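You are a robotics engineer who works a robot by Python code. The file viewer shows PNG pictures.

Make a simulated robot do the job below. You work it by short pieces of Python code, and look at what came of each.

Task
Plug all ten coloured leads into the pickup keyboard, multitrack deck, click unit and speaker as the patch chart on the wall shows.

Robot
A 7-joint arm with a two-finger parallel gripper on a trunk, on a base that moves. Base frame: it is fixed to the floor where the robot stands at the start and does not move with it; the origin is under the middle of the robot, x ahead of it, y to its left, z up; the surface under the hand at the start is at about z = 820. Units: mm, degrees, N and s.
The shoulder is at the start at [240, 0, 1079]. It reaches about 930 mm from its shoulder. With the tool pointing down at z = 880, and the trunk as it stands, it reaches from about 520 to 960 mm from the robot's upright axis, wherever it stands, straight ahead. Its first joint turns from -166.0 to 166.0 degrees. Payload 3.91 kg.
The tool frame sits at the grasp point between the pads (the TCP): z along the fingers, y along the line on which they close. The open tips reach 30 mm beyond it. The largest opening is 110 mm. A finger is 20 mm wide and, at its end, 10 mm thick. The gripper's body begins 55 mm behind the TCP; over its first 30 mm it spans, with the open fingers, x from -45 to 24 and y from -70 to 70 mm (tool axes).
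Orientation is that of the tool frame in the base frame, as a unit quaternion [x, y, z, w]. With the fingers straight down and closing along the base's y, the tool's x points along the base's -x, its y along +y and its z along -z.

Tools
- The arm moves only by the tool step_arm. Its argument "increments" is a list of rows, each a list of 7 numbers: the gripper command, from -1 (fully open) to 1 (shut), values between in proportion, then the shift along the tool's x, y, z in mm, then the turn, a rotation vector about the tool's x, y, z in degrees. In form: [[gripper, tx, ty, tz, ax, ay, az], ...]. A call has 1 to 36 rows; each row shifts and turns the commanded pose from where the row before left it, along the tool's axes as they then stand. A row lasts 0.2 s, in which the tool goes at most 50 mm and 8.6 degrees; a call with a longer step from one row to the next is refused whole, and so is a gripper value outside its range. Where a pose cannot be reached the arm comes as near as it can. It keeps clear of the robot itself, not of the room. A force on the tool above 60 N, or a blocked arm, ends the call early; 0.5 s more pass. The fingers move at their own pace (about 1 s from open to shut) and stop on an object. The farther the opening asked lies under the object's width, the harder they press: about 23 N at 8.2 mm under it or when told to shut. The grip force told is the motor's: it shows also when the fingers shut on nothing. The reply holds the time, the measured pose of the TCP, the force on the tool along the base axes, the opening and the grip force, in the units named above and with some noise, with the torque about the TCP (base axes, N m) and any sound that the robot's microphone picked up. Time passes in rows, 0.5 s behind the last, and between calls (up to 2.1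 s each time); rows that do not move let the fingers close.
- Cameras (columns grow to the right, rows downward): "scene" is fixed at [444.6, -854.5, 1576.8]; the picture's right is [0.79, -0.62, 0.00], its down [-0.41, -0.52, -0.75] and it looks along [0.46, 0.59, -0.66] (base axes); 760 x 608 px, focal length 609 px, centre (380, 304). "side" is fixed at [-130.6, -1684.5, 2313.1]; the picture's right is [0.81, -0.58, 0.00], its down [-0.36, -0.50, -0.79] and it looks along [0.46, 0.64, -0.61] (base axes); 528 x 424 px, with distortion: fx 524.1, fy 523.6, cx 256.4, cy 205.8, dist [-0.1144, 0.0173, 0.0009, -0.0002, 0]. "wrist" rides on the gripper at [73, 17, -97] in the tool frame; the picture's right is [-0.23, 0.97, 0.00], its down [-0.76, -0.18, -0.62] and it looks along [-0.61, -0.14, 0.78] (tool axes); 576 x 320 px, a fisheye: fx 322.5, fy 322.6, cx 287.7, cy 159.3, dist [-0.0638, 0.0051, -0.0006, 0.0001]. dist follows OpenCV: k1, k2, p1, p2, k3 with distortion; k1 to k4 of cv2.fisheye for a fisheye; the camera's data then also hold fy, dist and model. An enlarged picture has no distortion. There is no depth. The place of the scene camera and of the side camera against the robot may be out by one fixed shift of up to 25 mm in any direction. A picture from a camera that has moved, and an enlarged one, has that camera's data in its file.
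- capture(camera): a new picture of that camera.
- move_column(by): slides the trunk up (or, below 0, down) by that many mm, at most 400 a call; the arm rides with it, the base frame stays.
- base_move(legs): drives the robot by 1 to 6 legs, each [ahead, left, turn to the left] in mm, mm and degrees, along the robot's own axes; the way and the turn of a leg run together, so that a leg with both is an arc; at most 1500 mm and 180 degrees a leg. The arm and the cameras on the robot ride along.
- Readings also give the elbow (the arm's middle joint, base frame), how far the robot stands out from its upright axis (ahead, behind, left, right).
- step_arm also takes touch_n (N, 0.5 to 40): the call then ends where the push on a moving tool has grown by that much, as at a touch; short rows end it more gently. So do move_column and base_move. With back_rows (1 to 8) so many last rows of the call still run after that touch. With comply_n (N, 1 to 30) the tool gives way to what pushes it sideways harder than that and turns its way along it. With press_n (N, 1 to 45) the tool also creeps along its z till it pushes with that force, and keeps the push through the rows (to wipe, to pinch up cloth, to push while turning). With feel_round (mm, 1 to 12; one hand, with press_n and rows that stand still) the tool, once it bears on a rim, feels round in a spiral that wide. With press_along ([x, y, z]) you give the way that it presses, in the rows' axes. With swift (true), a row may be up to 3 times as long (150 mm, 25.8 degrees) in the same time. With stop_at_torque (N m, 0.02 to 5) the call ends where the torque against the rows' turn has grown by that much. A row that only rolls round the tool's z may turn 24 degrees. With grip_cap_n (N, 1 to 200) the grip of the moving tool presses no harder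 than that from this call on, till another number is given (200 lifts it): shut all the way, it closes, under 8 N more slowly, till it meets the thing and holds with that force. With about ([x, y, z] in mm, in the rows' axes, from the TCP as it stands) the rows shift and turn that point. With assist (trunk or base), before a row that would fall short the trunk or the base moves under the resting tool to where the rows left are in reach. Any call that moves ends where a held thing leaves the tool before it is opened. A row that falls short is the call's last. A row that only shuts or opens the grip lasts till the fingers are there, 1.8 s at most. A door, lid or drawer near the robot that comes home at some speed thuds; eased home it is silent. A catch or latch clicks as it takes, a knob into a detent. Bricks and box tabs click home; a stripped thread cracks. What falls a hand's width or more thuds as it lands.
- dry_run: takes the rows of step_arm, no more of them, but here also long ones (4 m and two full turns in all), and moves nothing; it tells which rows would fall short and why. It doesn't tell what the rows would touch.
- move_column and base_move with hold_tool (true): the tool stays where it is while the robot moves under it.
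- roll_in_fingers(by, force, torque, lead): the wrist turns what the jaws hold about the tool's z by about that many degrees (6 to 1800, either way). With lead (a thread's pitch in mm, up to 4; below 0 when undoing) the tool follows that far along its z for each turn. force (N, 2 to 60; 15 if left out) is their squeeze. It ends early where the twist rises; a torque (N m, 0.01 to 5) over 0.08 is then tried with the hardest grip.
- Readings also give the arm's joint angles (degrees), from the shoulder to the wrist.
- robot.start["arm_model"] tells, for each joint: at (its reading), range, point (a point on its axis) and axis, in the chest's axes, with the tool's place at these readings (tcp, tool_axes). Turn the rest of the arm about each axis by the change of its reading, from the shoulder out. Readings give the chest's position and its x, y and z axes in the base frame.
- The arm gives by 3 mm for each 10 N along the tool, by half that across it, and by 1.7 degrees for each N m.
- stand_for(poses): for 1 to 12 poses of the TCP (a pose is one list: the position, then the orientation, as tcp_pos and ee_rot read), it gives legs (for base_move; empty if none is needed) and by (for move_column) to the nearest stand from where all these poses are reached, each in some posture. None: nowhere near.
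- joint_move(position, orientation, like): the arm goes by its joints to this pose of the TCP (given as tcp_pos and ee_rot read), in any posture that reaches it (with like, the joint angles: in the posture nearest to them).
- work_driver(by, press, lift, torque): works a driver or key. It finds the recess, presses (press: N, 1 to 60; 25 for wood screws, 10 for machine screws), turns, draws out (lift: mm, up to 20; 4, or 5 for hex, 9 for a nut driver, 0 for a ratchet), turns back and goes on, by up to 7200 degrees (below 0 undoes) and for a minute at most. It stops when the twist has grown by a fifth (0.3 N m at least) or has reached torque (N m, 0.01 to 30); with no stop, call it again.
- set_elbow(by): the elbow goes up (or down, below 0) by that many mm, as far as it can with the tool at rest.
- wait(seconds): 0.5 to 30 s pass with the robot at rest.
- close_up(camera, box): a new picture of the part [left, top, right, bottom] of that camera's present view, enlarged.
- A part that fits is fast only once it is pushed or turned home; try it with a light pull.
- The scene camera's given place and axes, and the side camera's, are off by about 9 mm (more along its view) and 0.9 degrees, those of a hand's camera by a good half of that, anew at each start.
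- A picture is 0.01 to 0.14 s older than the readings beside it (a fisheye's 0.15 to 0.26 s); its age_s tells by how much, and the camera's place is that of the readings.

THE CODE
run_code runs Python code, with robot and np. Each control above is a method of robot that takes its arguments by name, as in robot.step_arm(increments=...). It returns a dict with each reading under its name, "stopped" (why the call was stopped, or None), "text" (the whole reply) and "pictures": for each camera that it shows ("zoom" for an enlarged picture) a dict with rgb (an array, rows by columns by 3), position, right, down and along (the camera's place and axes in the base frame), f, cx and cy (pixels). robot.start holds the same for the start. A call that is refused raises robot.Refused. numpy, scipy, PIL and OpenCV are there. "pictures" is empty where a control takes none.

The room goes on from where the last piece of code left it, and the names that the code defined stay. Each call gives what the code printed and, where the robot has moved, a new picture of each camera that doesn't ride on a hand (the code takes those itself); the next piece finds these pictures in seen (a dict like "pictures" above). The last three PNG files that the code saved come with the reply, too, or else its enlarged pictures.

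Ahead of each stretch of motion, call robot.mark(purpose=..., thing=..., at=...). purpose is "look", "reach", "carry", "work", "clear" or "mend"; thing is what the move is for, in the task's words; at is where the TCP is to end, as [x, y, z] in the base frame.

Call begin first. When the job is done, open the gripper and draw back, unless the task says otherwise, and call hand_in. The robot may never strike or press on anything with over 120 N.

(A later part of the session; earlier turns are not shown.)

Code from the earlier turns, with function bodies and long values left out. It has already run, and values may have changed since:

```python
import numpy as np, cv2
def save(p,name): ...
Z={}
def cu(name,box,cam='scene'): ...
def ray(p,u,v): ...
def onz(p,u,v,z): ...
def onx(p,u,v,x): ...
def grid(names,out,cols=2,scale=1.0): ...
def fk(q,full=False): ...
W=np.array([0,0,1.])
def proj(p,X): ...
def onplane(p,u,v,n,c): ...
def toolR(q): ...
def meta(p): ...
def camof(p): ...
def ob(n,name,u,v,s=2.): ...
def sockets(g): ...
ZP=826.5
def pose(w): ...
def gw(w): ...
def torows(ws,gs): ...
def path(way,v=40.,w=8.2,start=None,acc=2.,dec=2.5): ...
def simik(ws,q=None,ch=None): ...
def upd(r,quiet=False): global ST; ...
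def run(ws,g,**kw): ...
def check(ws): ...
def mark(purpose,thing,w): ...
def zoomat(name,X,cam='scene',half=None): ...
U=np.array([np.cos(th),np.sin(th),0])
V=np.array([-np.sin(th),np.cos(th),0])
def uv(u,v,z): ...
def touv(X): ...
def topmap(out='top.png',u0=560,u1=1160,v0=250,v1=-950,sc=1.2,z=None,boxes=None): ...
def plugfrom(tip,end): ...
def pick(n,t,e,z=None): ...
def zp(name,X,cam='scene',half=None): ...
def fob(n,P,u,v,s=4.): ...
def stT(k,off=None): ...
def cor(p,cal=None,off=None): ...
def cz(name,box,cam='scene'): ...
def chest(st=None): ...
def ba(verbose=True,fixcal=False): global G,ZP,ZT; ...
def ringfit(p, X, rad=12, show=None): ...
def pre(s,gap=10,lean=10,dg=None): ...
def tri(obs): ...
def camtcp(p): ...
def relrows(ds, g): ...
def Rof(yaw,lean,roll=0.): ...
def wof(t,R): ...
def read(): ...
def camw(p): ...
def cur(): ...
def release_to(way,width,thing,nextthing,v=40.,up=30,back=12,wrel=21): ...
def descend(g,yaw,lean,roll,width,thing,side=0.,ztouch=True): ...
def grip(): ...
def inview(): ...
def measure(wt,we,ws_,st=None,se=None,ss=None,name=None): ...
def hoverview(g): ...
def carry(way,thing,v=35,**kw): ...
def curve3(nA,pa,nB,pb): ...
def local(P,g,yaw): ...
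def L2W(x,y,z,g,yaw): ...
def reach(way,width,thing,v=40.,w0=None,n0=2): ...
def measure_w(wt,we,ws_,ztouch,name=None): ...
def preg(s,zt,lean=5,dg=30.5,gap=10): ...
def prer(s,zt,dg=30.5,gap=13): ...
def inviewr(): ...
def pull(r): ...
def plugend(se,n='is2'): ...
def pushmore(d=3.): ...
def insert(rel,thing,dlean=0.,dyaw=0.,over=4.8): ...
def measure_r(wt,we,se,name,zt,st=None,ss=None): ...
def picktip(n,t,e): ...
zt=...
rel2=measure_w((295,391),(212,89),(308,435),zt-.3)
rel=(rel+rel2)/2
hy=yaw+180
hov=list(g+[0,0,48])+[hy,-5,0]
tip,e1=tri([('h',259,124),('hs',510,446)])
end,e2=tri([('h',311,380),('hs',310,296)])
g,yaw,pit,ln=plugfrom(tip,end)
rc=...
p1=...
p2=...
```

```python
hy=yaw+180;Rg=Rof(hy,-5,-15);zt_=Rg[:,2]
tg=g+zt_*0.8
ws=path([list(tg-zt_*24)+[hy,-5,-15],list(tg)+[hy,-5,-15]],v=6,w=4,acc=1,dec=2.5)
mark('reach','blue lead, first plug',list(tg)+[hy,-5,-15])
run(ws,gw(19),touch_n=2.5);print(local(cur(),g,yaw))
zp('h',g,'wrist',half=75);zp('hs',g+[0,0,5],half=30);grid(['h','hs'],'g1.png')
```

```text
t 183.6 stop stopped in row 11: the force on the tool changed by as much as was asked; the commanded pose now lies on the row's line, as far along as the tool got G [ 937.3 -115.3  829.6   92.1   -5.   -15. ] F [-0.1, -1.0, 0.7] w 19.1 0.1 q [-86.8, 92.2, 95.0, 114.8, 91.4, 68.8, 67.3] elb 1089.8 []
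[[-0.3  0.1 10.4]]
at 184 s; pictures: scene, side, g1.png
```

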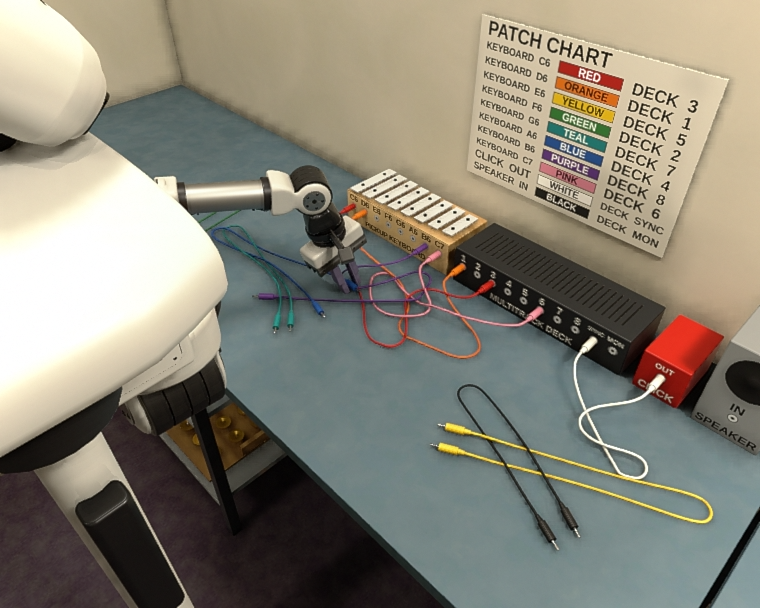

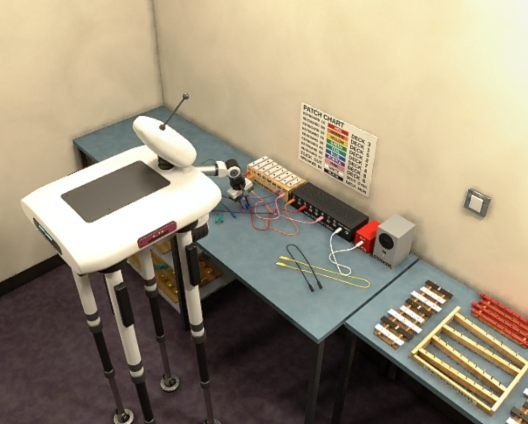

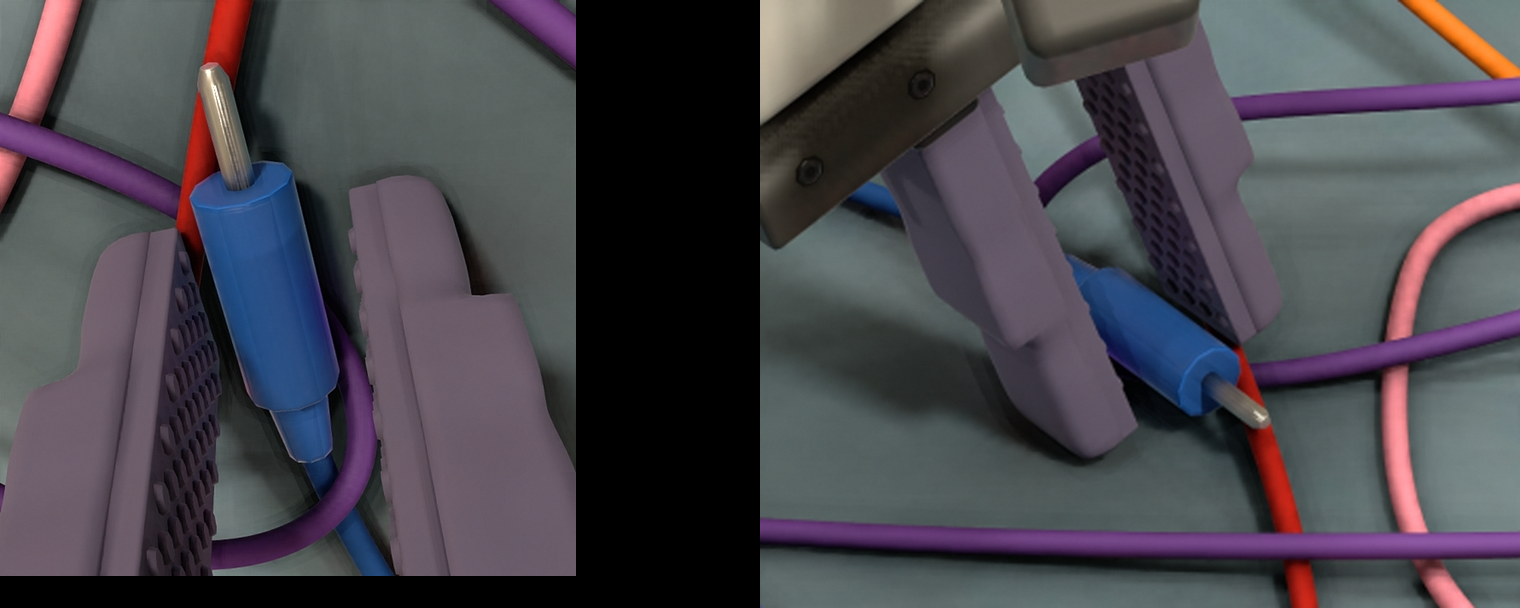

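```python
print(grip())
zp('h',g,'wrist',half=75);zp('hs',g+[0,0,5],half=30);grid(['h','hs'],'g1.png')
```

```text
t 184.3 stop None G [ 937.3 -115.3  829.7   92.1   -5.   -15. ] F [0.0, -0.1, 0.3] w 10.7 23.2 q [-86.8, 92.2, 95.0, 114.8, 91.4, 68.8, 67.3] elb 1086.1 ['mean force: [0.09, 0.1, 0.03]']
True
at 184 s; pictures: scene, side, g1.png
```

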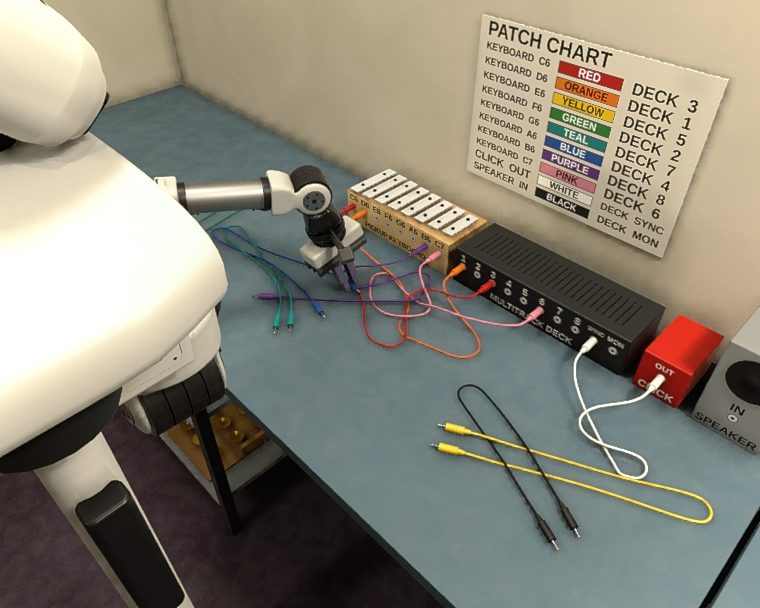

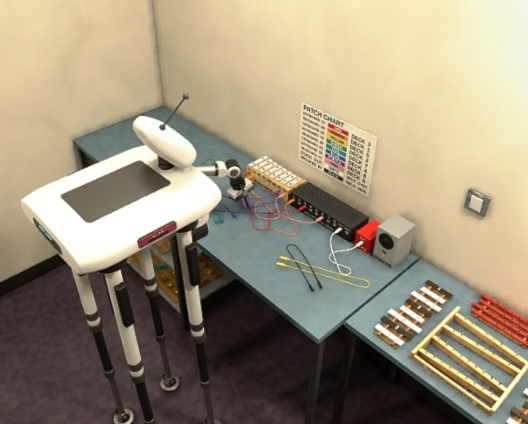

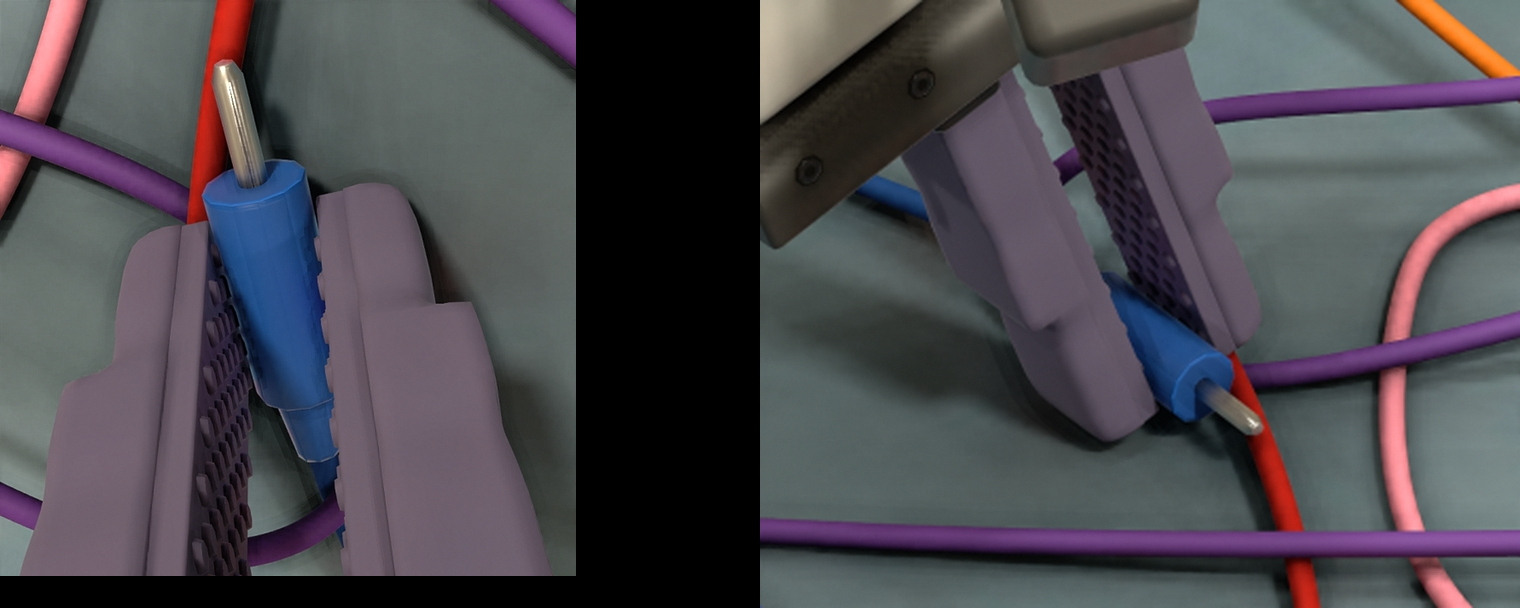

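```python
c=cur();p=prer('A6',825.0)
carry([list(c[:3]+W*30-U*6)+[c[3]+4,-5,-10],list(uv(960,-218,895))+[140,-5,0],list(uv(1018,-232,880))+[181,-5,0],p],'blue lead to keyboard A6',v=28)
inviewr()
```

```text
15 rows; q end [ -60.9  101.7  100.    86.4   79.6   76.4  -23.5 1142.6    0. ] qmin [ -86.8   92.2   91.4   86.4   77.    68.8  -23.5 1086.3] qmax [ -60.9  103.   100.   114.8   91.4   81.4   67.3 1152.7] | every row is in reach
t 187.6 stop None G [1056.3 -115.2  864.1  186.5   -4.8    0. ] F [0.4, 0.7, 0.3] w 11.1 23.1 q [-60.6, 101.9, 100.3, 86.0, 79.2, 76.3, -23.2] elb 1144.5 []
at 188 s; pictures: scene, side, g1.png
```

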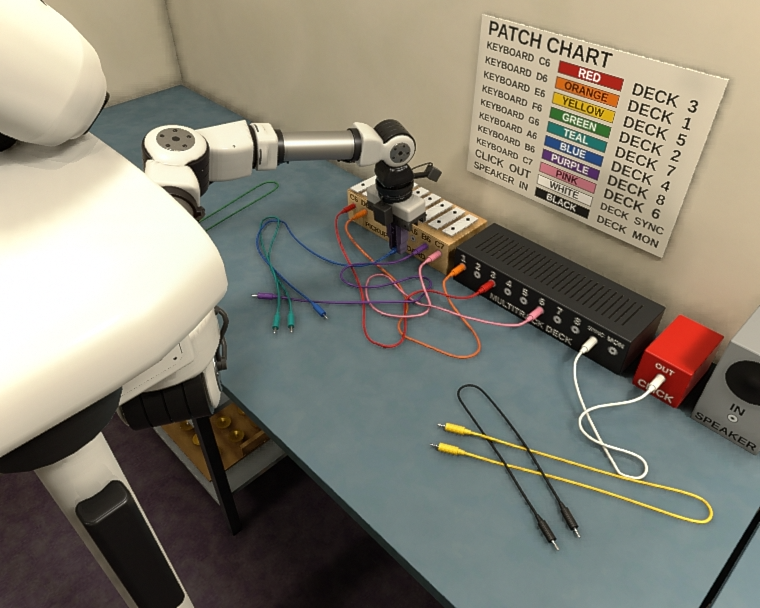

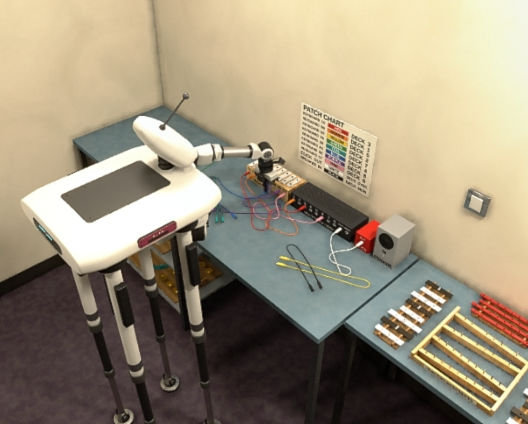

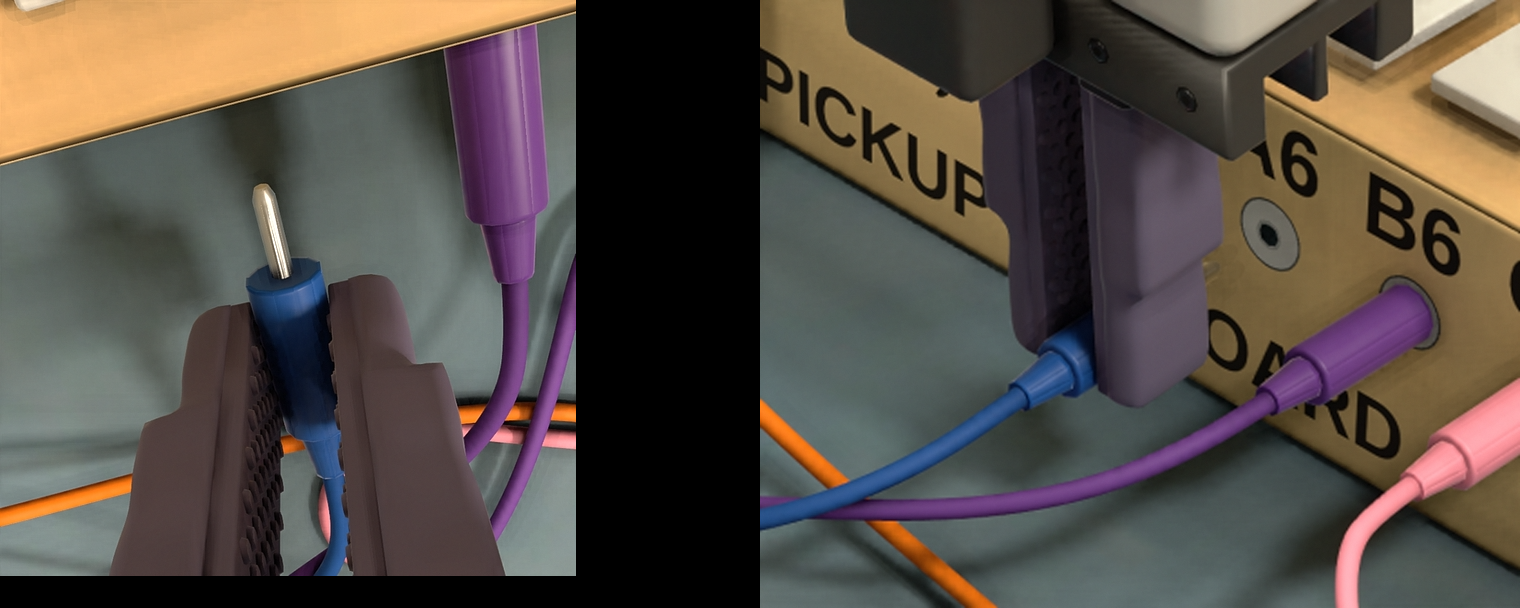

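```python
rel=measure_r((261,184),(331,473),(259,397),'A6',825.0,(460,265),(509,234))
print(touv(tri([('i2',514,280),('is2',508,400)])[0]))
```

```text
socket by scene [1078.7 -236.2  863.3]
tip [1064.2 -237.5  864.2] [0.0, 0.1] tipw [1063.3 -237.1  860.6] end [1011.8 -236.8  861.2] [0.1, 0.2] model [1078.7 -236.2  863.4] yaw,pitch,len [ 5.8  3.3 52.4] G [1035.9 -236.8  864.1] cw [1036.2 -237.3  864.7] dz by touch -0.4
rel [14.5  1.4 -0.3]
[1041.2 -271.2  863.1]
at 188 s; pictures: none, as the robot has not moved
```

```python
print(insert(U*14.5+V*1.6+W*0.9,'blue plug into keyboard A6',dlean=2.8,dyaw=.5))
topmap();zp('r',uv(800,-180,826),half=52);inviewr();grid(['r','is2'],'g1.png')
```

```text
t 190.4 stop None G [1084.7 -111.2  865.   186.7   -1.5   -0.1] F [-11.0, -3.7, 2.7] w 11.1 23.0 q [-53.7, 100.7, 101.2, 74.7, 77.2, 80.8, -18.9] elb 1134.7 ['mean force: [-12.05, -4.09, 1.81]', 'heard: snap']
went [28.6  0.7  0.9] needed 29.0
t 191.3 stop None G [1085.  -111.3  864.4  186.7   -2.4   -0.2] F [3.7, -1.5, 1.5] w 11.1 23.1 q [-54.5, 100.9, 101.1, 76.0, 77.7, 79.8, -19.5] elb 1136.3 ['mean force: [3.14, -2.14, 0.3]']
after pull [28.9  0.6  0.3]
True
at 191 s; pictures: scene, side, top.png, g1.png
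```

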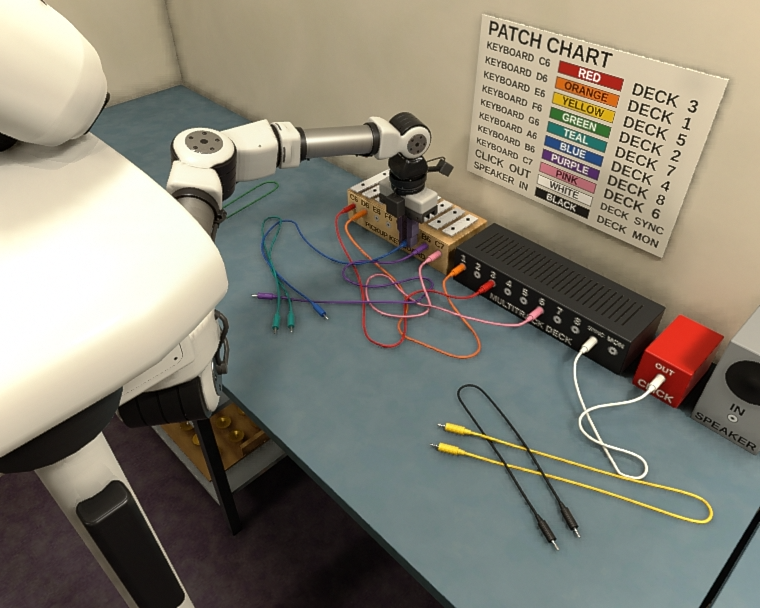

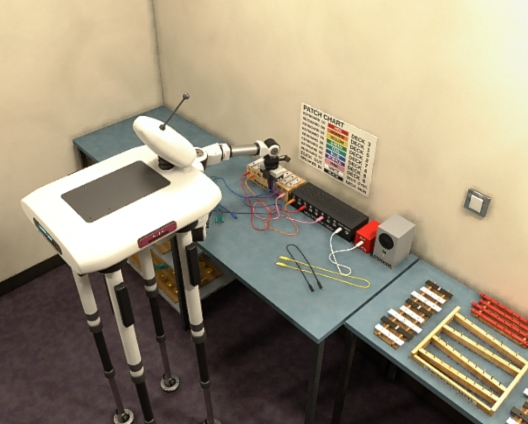

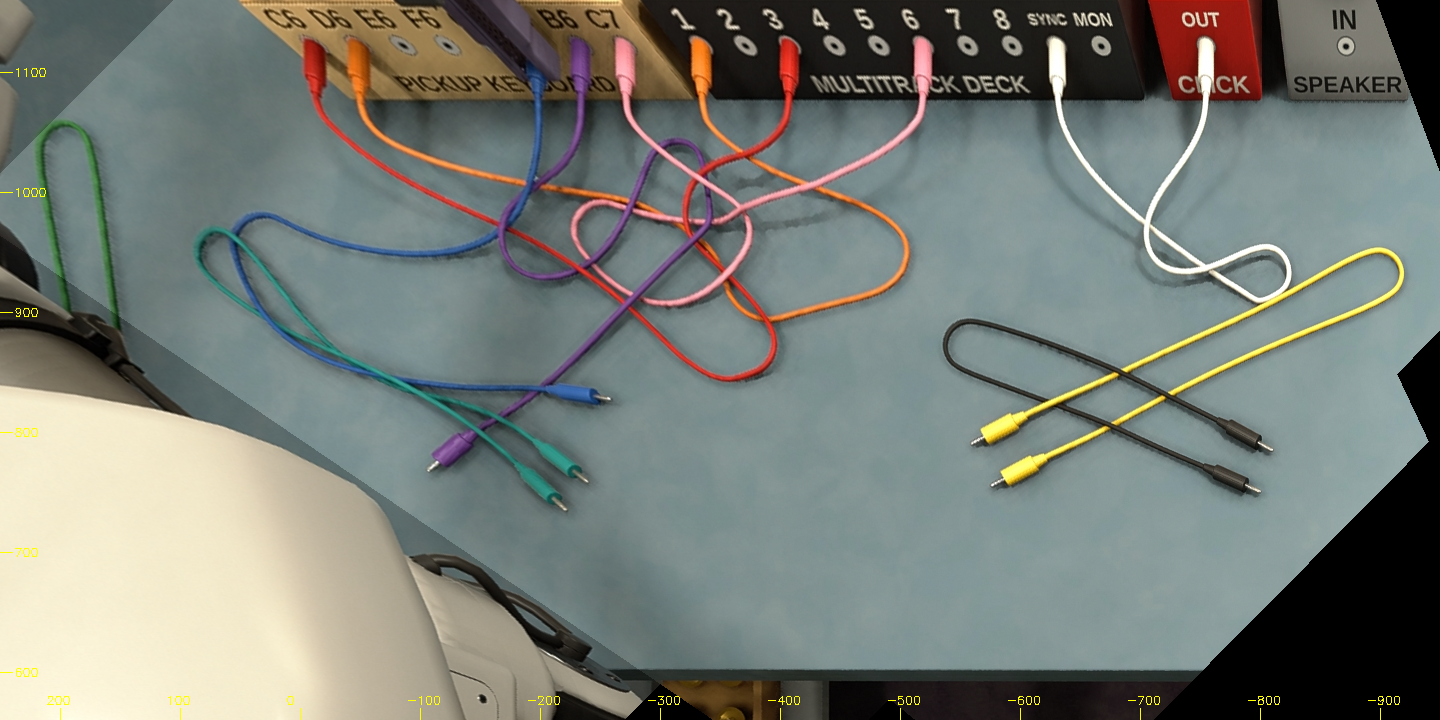

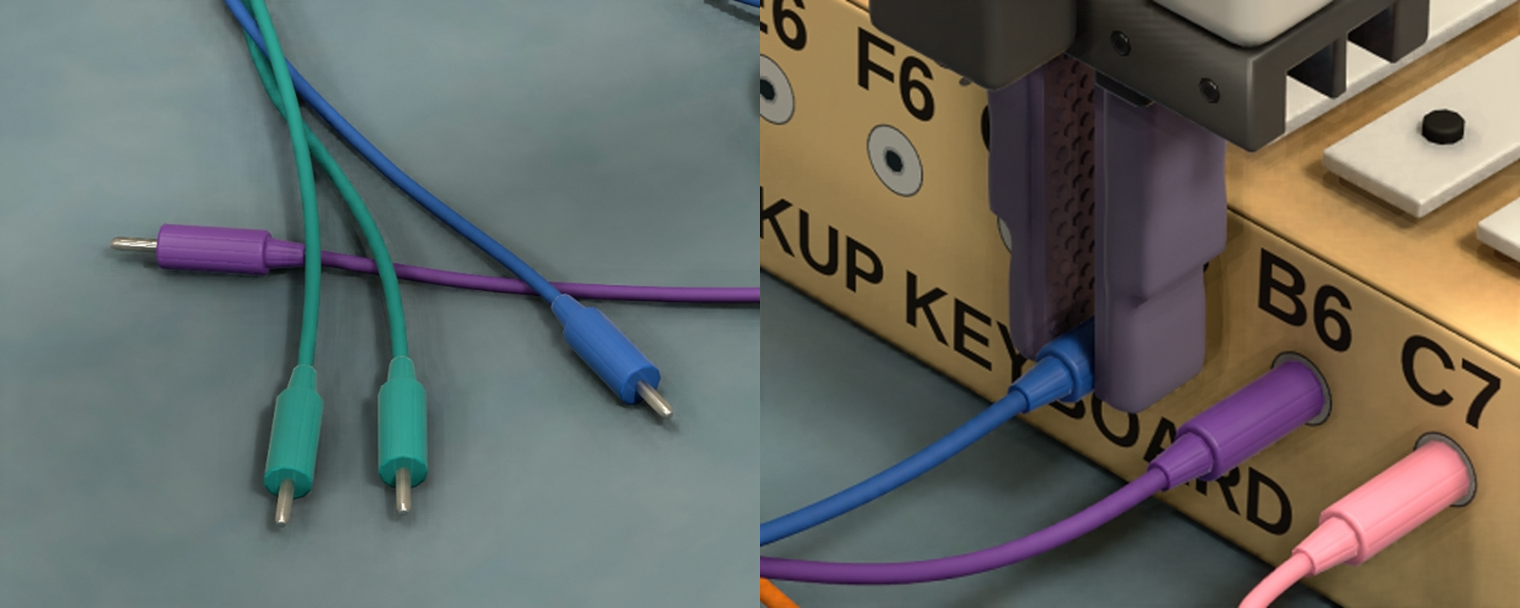

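```python
g,yaw,_,_=pick('r',(282,525),(305,369));hy=yaw+180
hov=list(g+[0,0,32])+[hy,-5,0]
release_to([list(uv(920,-215,915))+[135,-5,0],list(g+[10,0,56])+[hy+10,-5,0],hov],22,'blue plug in keyboard A6','teal lead, first plug',up=36)
hoverview(g)
```

```text
r (array([ 773.3, -113.7,  825.1]), np.float64(-126.40234418893704), np.float64(1.1548944593866502e-13), np.float64(56.401482704286806)) uv [ 754.9 -202.4  825.1]
20 rows; q end [-102.2   93.7   89.9  128.4   82.2   89.2  107.4 1099.7    0. ] qmin [-102.2   93.7   86.1   76.    74.9   79.8  -20.2 1099.7] qmax [ -54.4  105.2  101.1  128.4   82.2   89.7  107.4 1167.4] | every row is in reach
t 196.8 stop None G [ 770.3 -113.6  858.9   53.9   -5.2    0. ] F [0.1, -0.6, -0.3] w 22.0 0.0 q [-102.5, 93.7, 89.6, 128.5, 81.9, 89.6, 107.2] elb 1100.1 []
at 197 s; pictures: scene, side, g1.png
```

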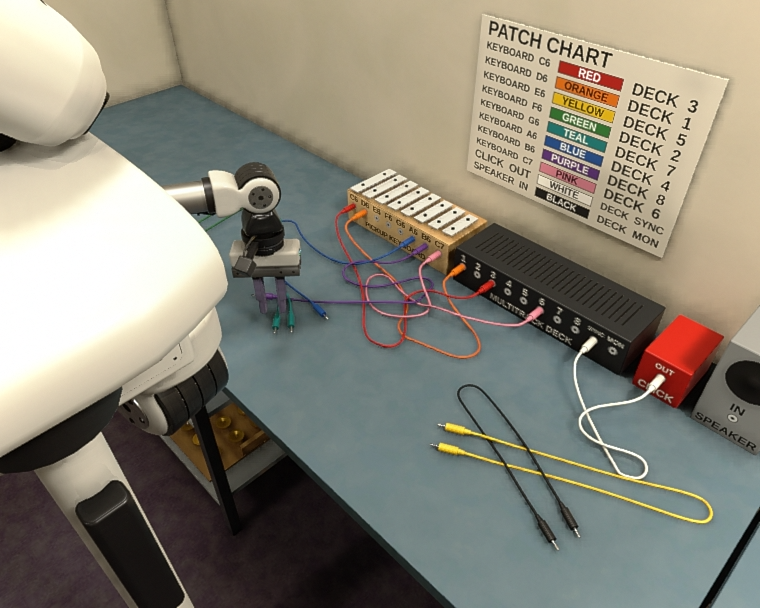

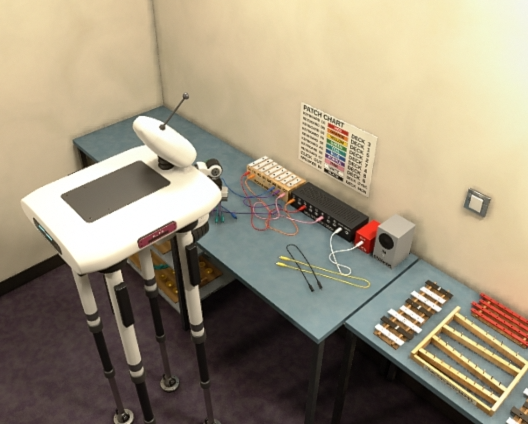

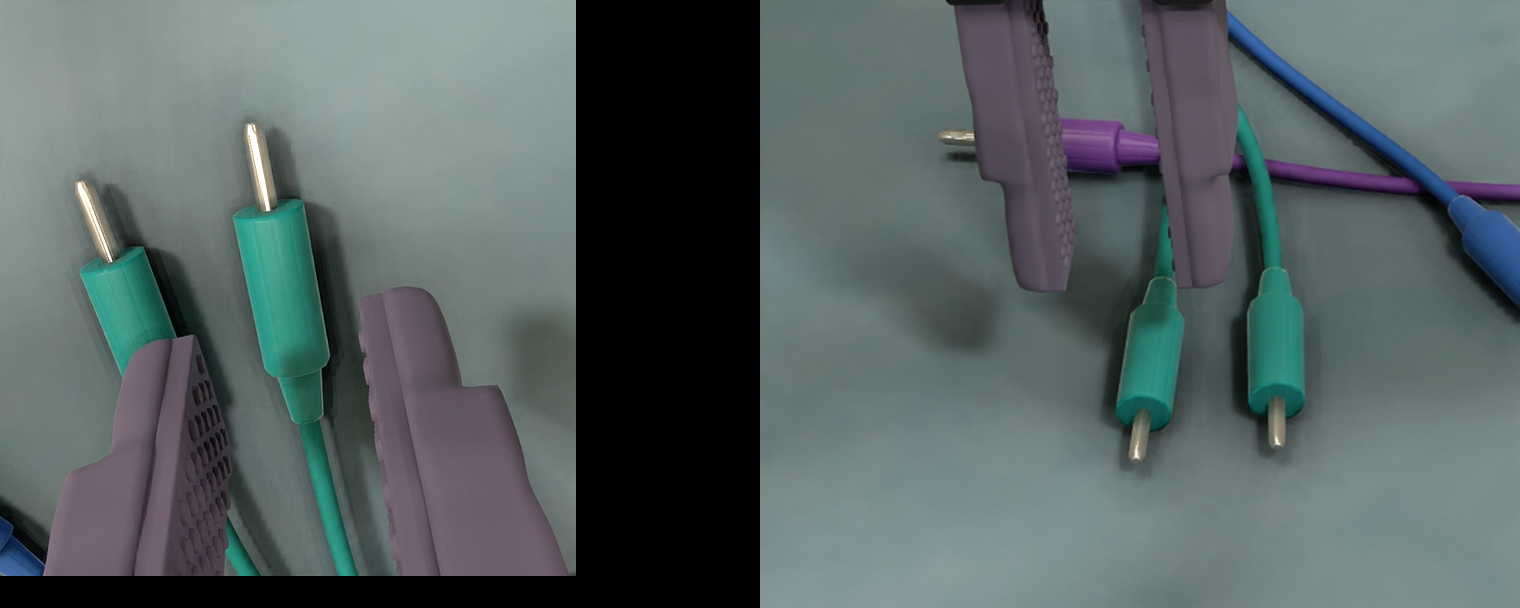

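```python
def tilted(n,t,e,L0):
    # pitch from the apparent length; the body's lower end rests on the table
    p=cor(Z[n]);best=None
    for pit in np.arange(-12,12,.25):
        s=np.sin(np.radians(pit));zt0=ZP+(14.5*s if pit<0 else 42*s);ze=zt0-52*s
        a=onz(p,*t,zt0);b=onz(p,*e,ze);err=abs(np.linalg.norm(a-b)-L0)
        if best is None or err<best[0]: best=(err,plugfrom(a,b))
    print(n,best[1],touv(best[1][0]));return best[1]
tilted('hs',(377,460),(402,282),52.3);g,yaw,pit,_=tilted('h',(250,124),(306,417),51.2)
pit=-4.
r=descend(np.array([g[0],g[1],ZP]),yaw+180,-5-pit,0,21,'teal lead, first plug')
if cur()[2]<827 and grip():
    c=cur();zt=c[2];p=prer('G6',zt-1.5)
    carry([list(c[:3]+W*35)+[c[3]+8,-3,0],list(uv(880,-170,915))+[125,-5,0],list(uv(1000,-195,895))+[178,-5,0],p],'teal lead to keyboard G6',v=32)
inviewr()
```

```text
hs (array([ 773. , -114.1,  826. ]), np.float64(-126.88897786239212), np.float64(-3.47599136899008), np.float64(52.35871805816451)) [ 754.6 -202.8  826. ]
h (array([ 771.3, -115.6,  825.2]), np.float64(-128.70052579913622), np.float64(0.5079749873923187), np.float64(51.18364340049758)) [ 752.7 -204.2  825.2]
t 199.4 stop stopped in row 10: the force on the tool changed by as much as was asked; the commanded pose now lies on the row's line, as far along as the tool got G [ 771.7 -115.8  823.7   51.4   -1.2    0.1] F [-1.0, 0.5, 0.5] w 22.0 0.0 q [-103.0, 91.9, 94.5, 131.5, 90.4, 85.8, 107.2] elb 1084.3 []
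t 200.2 stop None G [ 771.7 -115.8  823.7   51.4   -1.2    0.1] F [-0.8, 1.0, -0.5] w 10.8 22.9 q [-103.0, 91.9, 94.5, 131.5, 90.4, 85.8, 107.2] elb 1084.3 ['mean force: [0.15, -0.02, 0.0]']
20 rows; q end [ -62.7   99.8   99.    83.1   80.7   77.6  -18.9 1132.3    0. ] qmin [-103.    91.9   85.6   83.1   75.8   77.6  -18.9 1085.1] qmax [ -62.7  102.7   99.   131.5   90.5   89.   107.1 1153.3] | every row is in reach
t 205.3 stop None G [1052.7  -79.9  862.1  186.5   -4.8   -0.2] F [-0.5, 0.2, 0.0] w 10.8 22.9 q [-62.3, 100.4, 99.5, 82.8, 80.2, 77.5, -18.7] elb 1136.5 []
at 205 s; pictures: scene, side, g1.png
```

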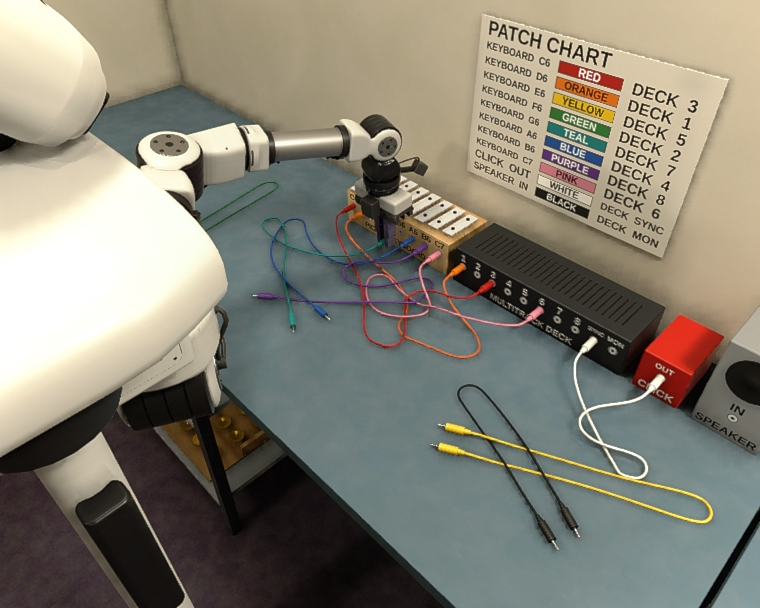

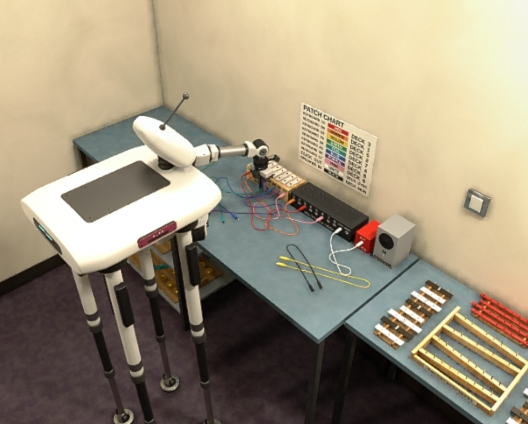

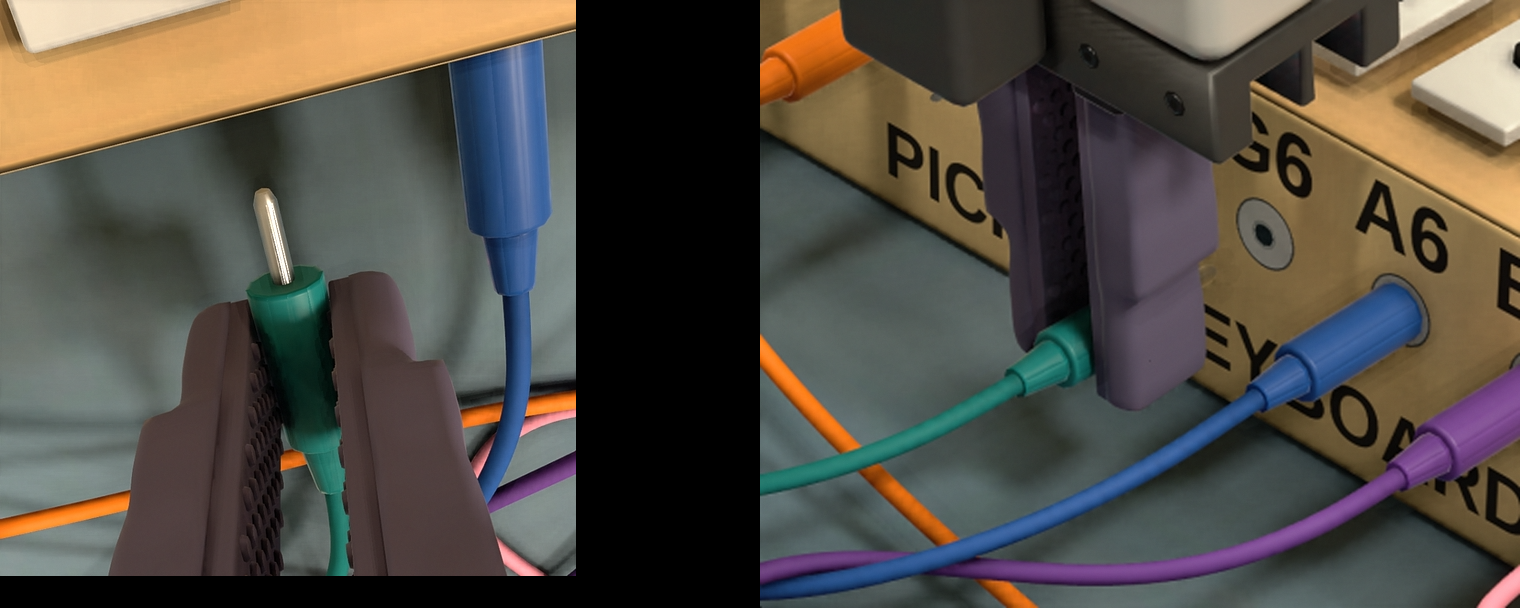

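```python
rel=measure_r((261,188),(333,487),(255,382),'G6',zt-1.5,(454,269),(505,234))
print(touv(tri([('i2',515,290),('is2',501,398)])[0]))
```

```text
socket by scene [1078.7 -201.5  863.4]
tip [1064.3 -201.9  862.9] [0.1, 0.2] tipw [1064.2 -201.9  862.7] end [1012.2 -201.4  863.3] [0.1, 0.4] model [1078.7 -201.3  863.4] yaw,pitch,len [ 6.1 -0.5 52.1] G [1036.4 -201.3  862.1] cw [1036.8 -201.8  862. ] dz by touch -1.2
rel [14.5  0.9 -0. ]
[1041.  -235.5  862.4]
at 205 s; pictures: none, as the robot has not moved
```

```python
print(insert(U*14.4+V*1.0+W*0.4,'teal plug into keyboard G6'))
topmap();zp('r',uv(800,-190,826),half=52);inviewr();grid(['r','is2'],'g1.png')
```

```text
t 208.0 stop None G [1081.1  -75.8  862.6  186.6   -4.4   -0.3] F [-9.9, -0.5, 2.6] w 10.8 22.4 q [-57.1, 99.3, 99.9, 74.4, 79.7, 79.0, -15.6] elb 1129.9 ['mean force: [-9.3, -0.04, 2.04]', 'heard: snap']
went [28.6  0.7  0.6] needed 28.9
t 209.0 stop None G [1081.3  -75.9  862.1  186.5   -5.2   -0.3] F [5.7, 2.3, 0.9] w 10.8 22.7 q [-57.8, 99.4, 99.8, 75.5, 80.1, 78.1, -16.1] elb 1130.5 ['mean force: [3.43, 1.32, 1.37]']
after pull [28.8  0.7 -0. ]
True
at 209 s; pictures: scene, side, top.png, g1.png
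```

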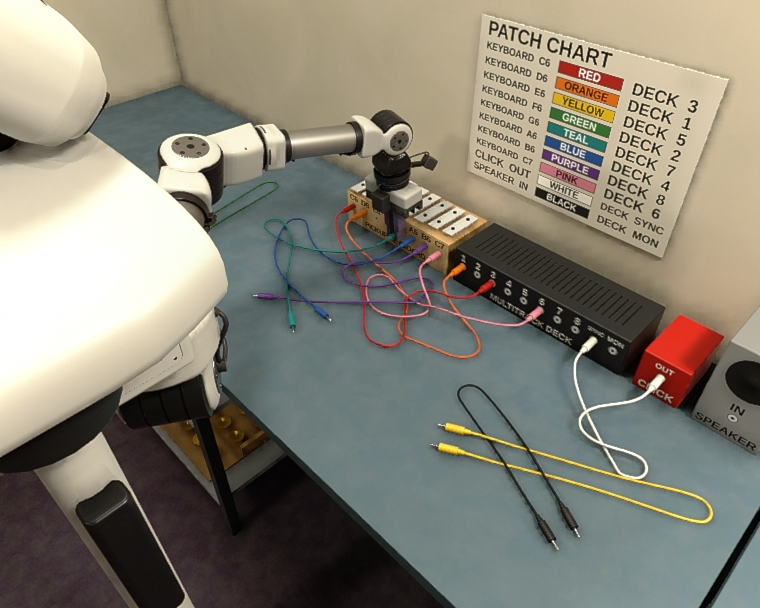

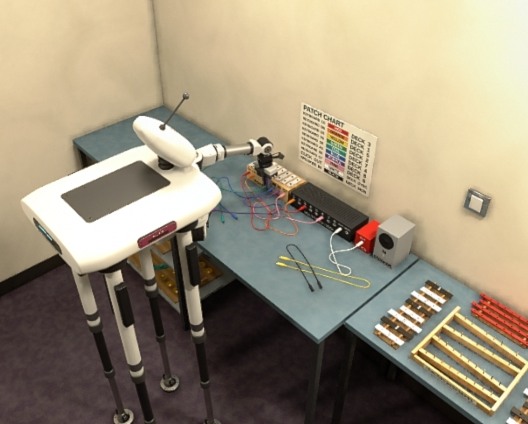

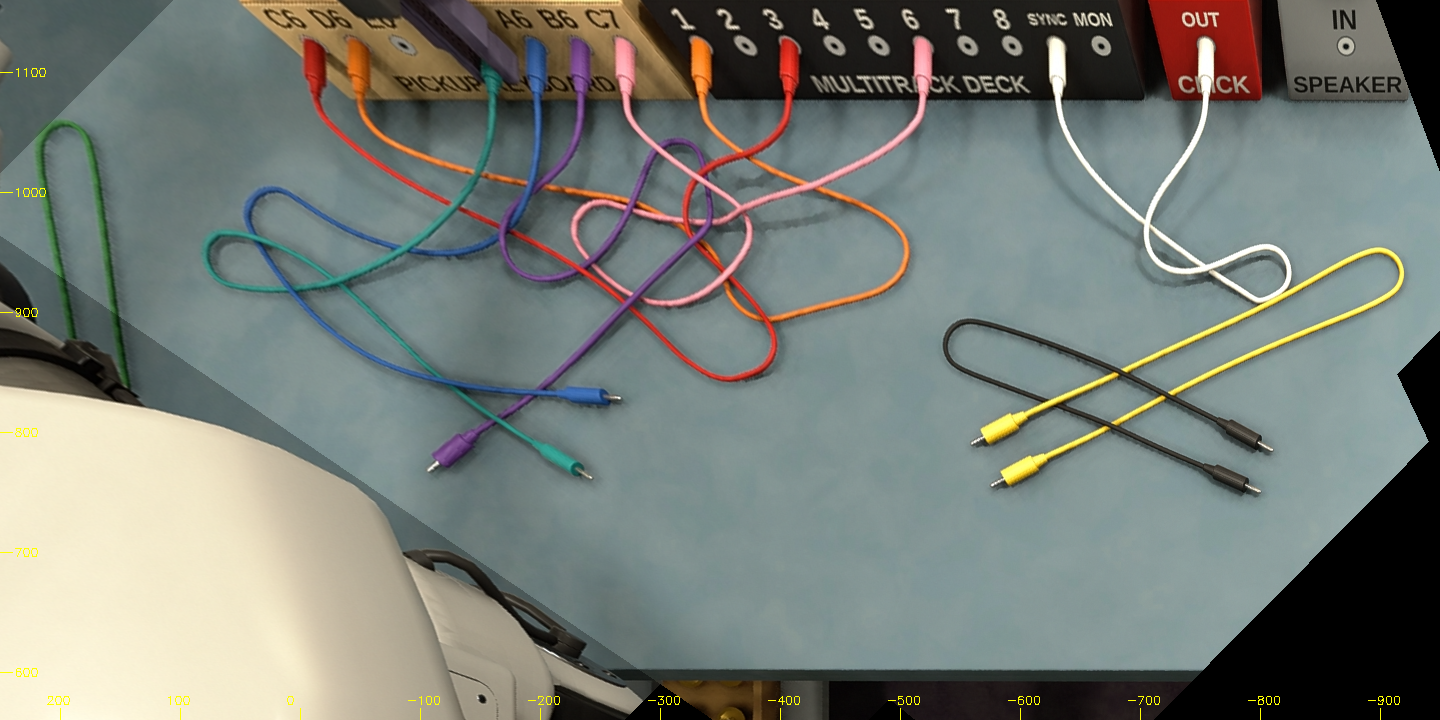

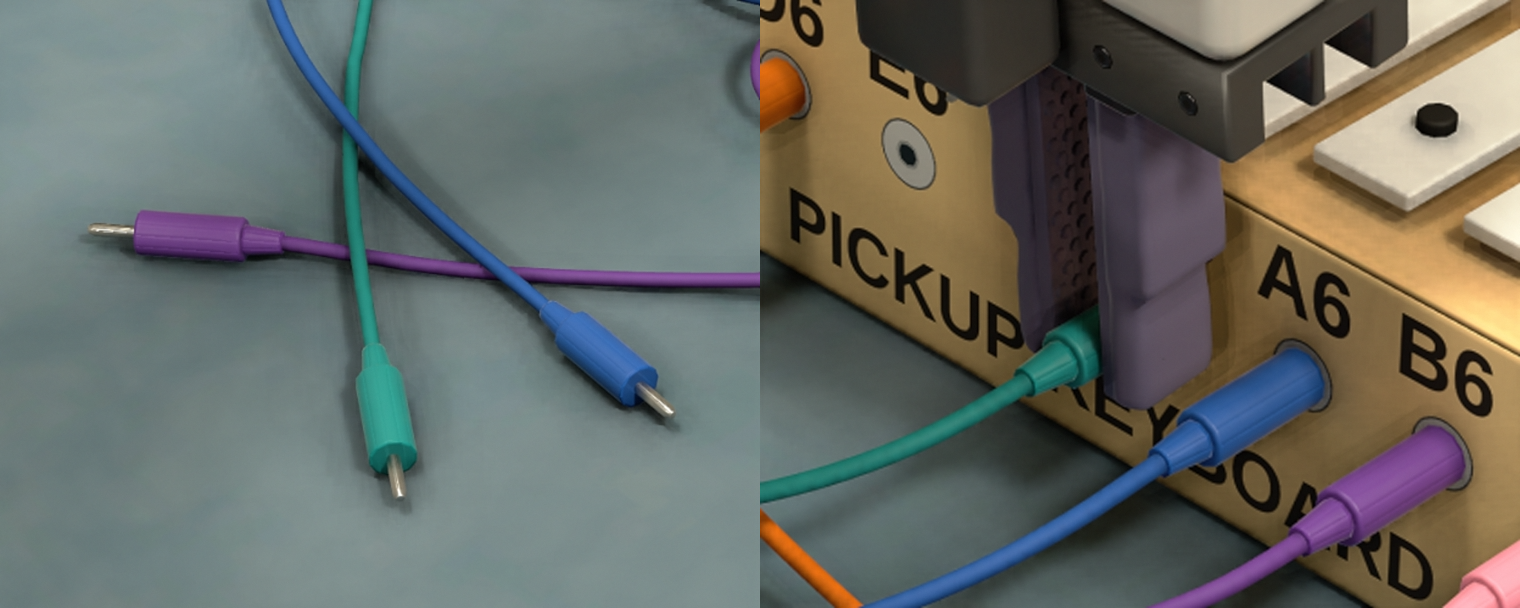

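```python
g,yaw,_,_=pick('r',(674,415),(547,306));hy=yaw+180
hov=list(g+[0,0,32])+[hy,-5,0]
release_to([list(uv(930,-215,915))+[140,-5,0],list(g+[10,0,56])+[hy+8,-5,0],hov],24,'teal plug in keyboard G6','blue lead, second plug',up=36)
hoverview(g)
```

```text
r (array([ 851.3, -142.9,  825.1]), np.float64(-87.55667292421253), np.float64(0.0), np.float64(53.79112069952302)) uv [ 829.  -240.6  825.1]
15 rows; q end [ -90.    96.1   91.5  122.    81.1   83.2   63.2 1112.8    0. ] qmin [ -90.    96.1   88.    75.5   75.6   78.2  -16.7 1112.8] qmax [ -57.8  103.8   99.8  122.    81.1   83.9   63.2 1158.7] | every row is in reach
t 213.6 stop None G [ 849.5 -144.5  857.3   92.4   -5.3    0. ] F [0.9, 0.0, 0.0] w 23.9 0.0 q [-90.2, 96.0, 91.4, 122.3, 80.9, 83.2, 63.2] elb 1112.1 []
at 214 s; pictures: scene, side, g1.png
```

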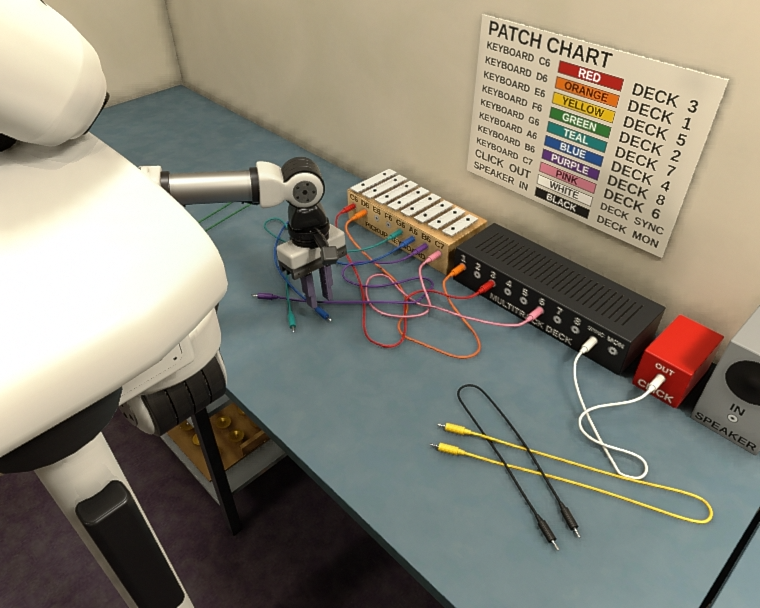

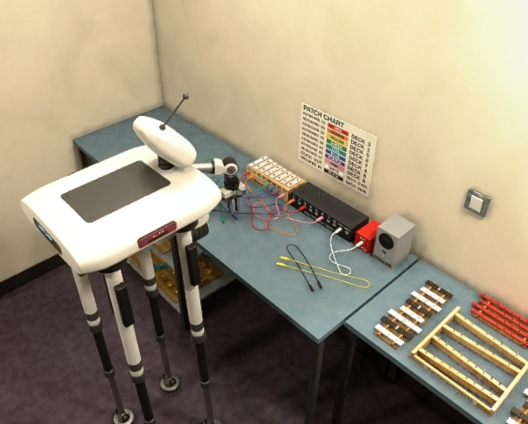

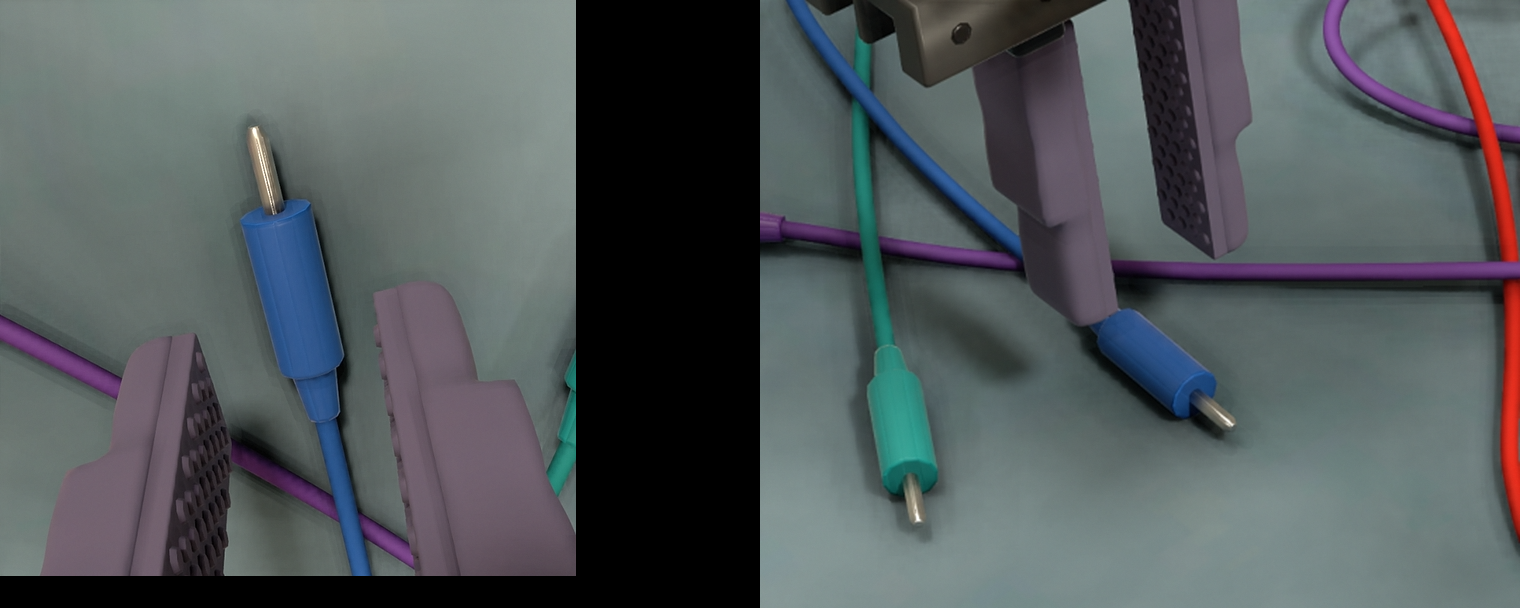

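```python
g,yaw,_,_=pick('h',(253,127),(326,415))
r=descend(g,yaw+180,-4,0,24,'blue lead, second plug')
if cur()[2]<827 and grip():
    c=cur();zt=c[2];p=prer('4',zt-.4)
    carry([list(c[:3]+W*32-V*8)+[c[3]+4,-5,0],list(uv(900,-380,900))+[125,-5,0],list(uv(990,-462,895))+[172,-5,0],list(uv(1025,-471,874))+[185,-5,0],p],'blue lead to deck 4',v=26)
inviewr()
```

```text
h (array([ 849.4, -145.2,  825.1]), np.float64(-86.66150389274412), np.float64(0.0), np.float64(50.71260915385474)) uv [ 826.8 -242.6  825.1]
t 216.0 stop stopped in row 9: the force on the tool changed by as much as was asked; the commanded pose now lies on the row's line, as far along as the tool got G [ 849.1 -145.4  824.3   93.2   -3.8    0.1] F [-0.5, -0.4, 0.7] w 23.9 0.1 q [-89.3, 94.6, 95.8, 122.9, 85.9, 80.9, 61.0] elb 1099.5 []
t 216.7 stop None G [ 849.2 -145.5  824.4   93.2   -3.8    0.1] F [0.1, 0.6, -0.3] w 10.4 22.7 q [-89.3, 94.6, 95.8, 122.9, 85.9, 80.9, 61.0] elb 1099.5 ['mean force: [0.04, -0.01, 0.3]']
18 rows; q end [ -40.2  103.8  100.7   93.5   80.6   75.6  -51.3 1154.8    0. ] qmin [ -89.8   94.6   88.    93.5   77.3   75.6  -51.3 1100.6] qmax [ -40.2  106.2  100.7  124.4   85.9   82.6   60.9 1173. ] | every row is in reach
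t 220.7 stop None G [1081.6 -346.1  861.1  186.6   -5.2    0.4] F [0.7, 0.2, -0.8] w 10.4 22.4 q [-40.5, 104.0, 101.1, 93.7, 80.4, 74.7, -51.1] elb 1156.6 []
at 221 s; pictures: scene, side, g1.png
```

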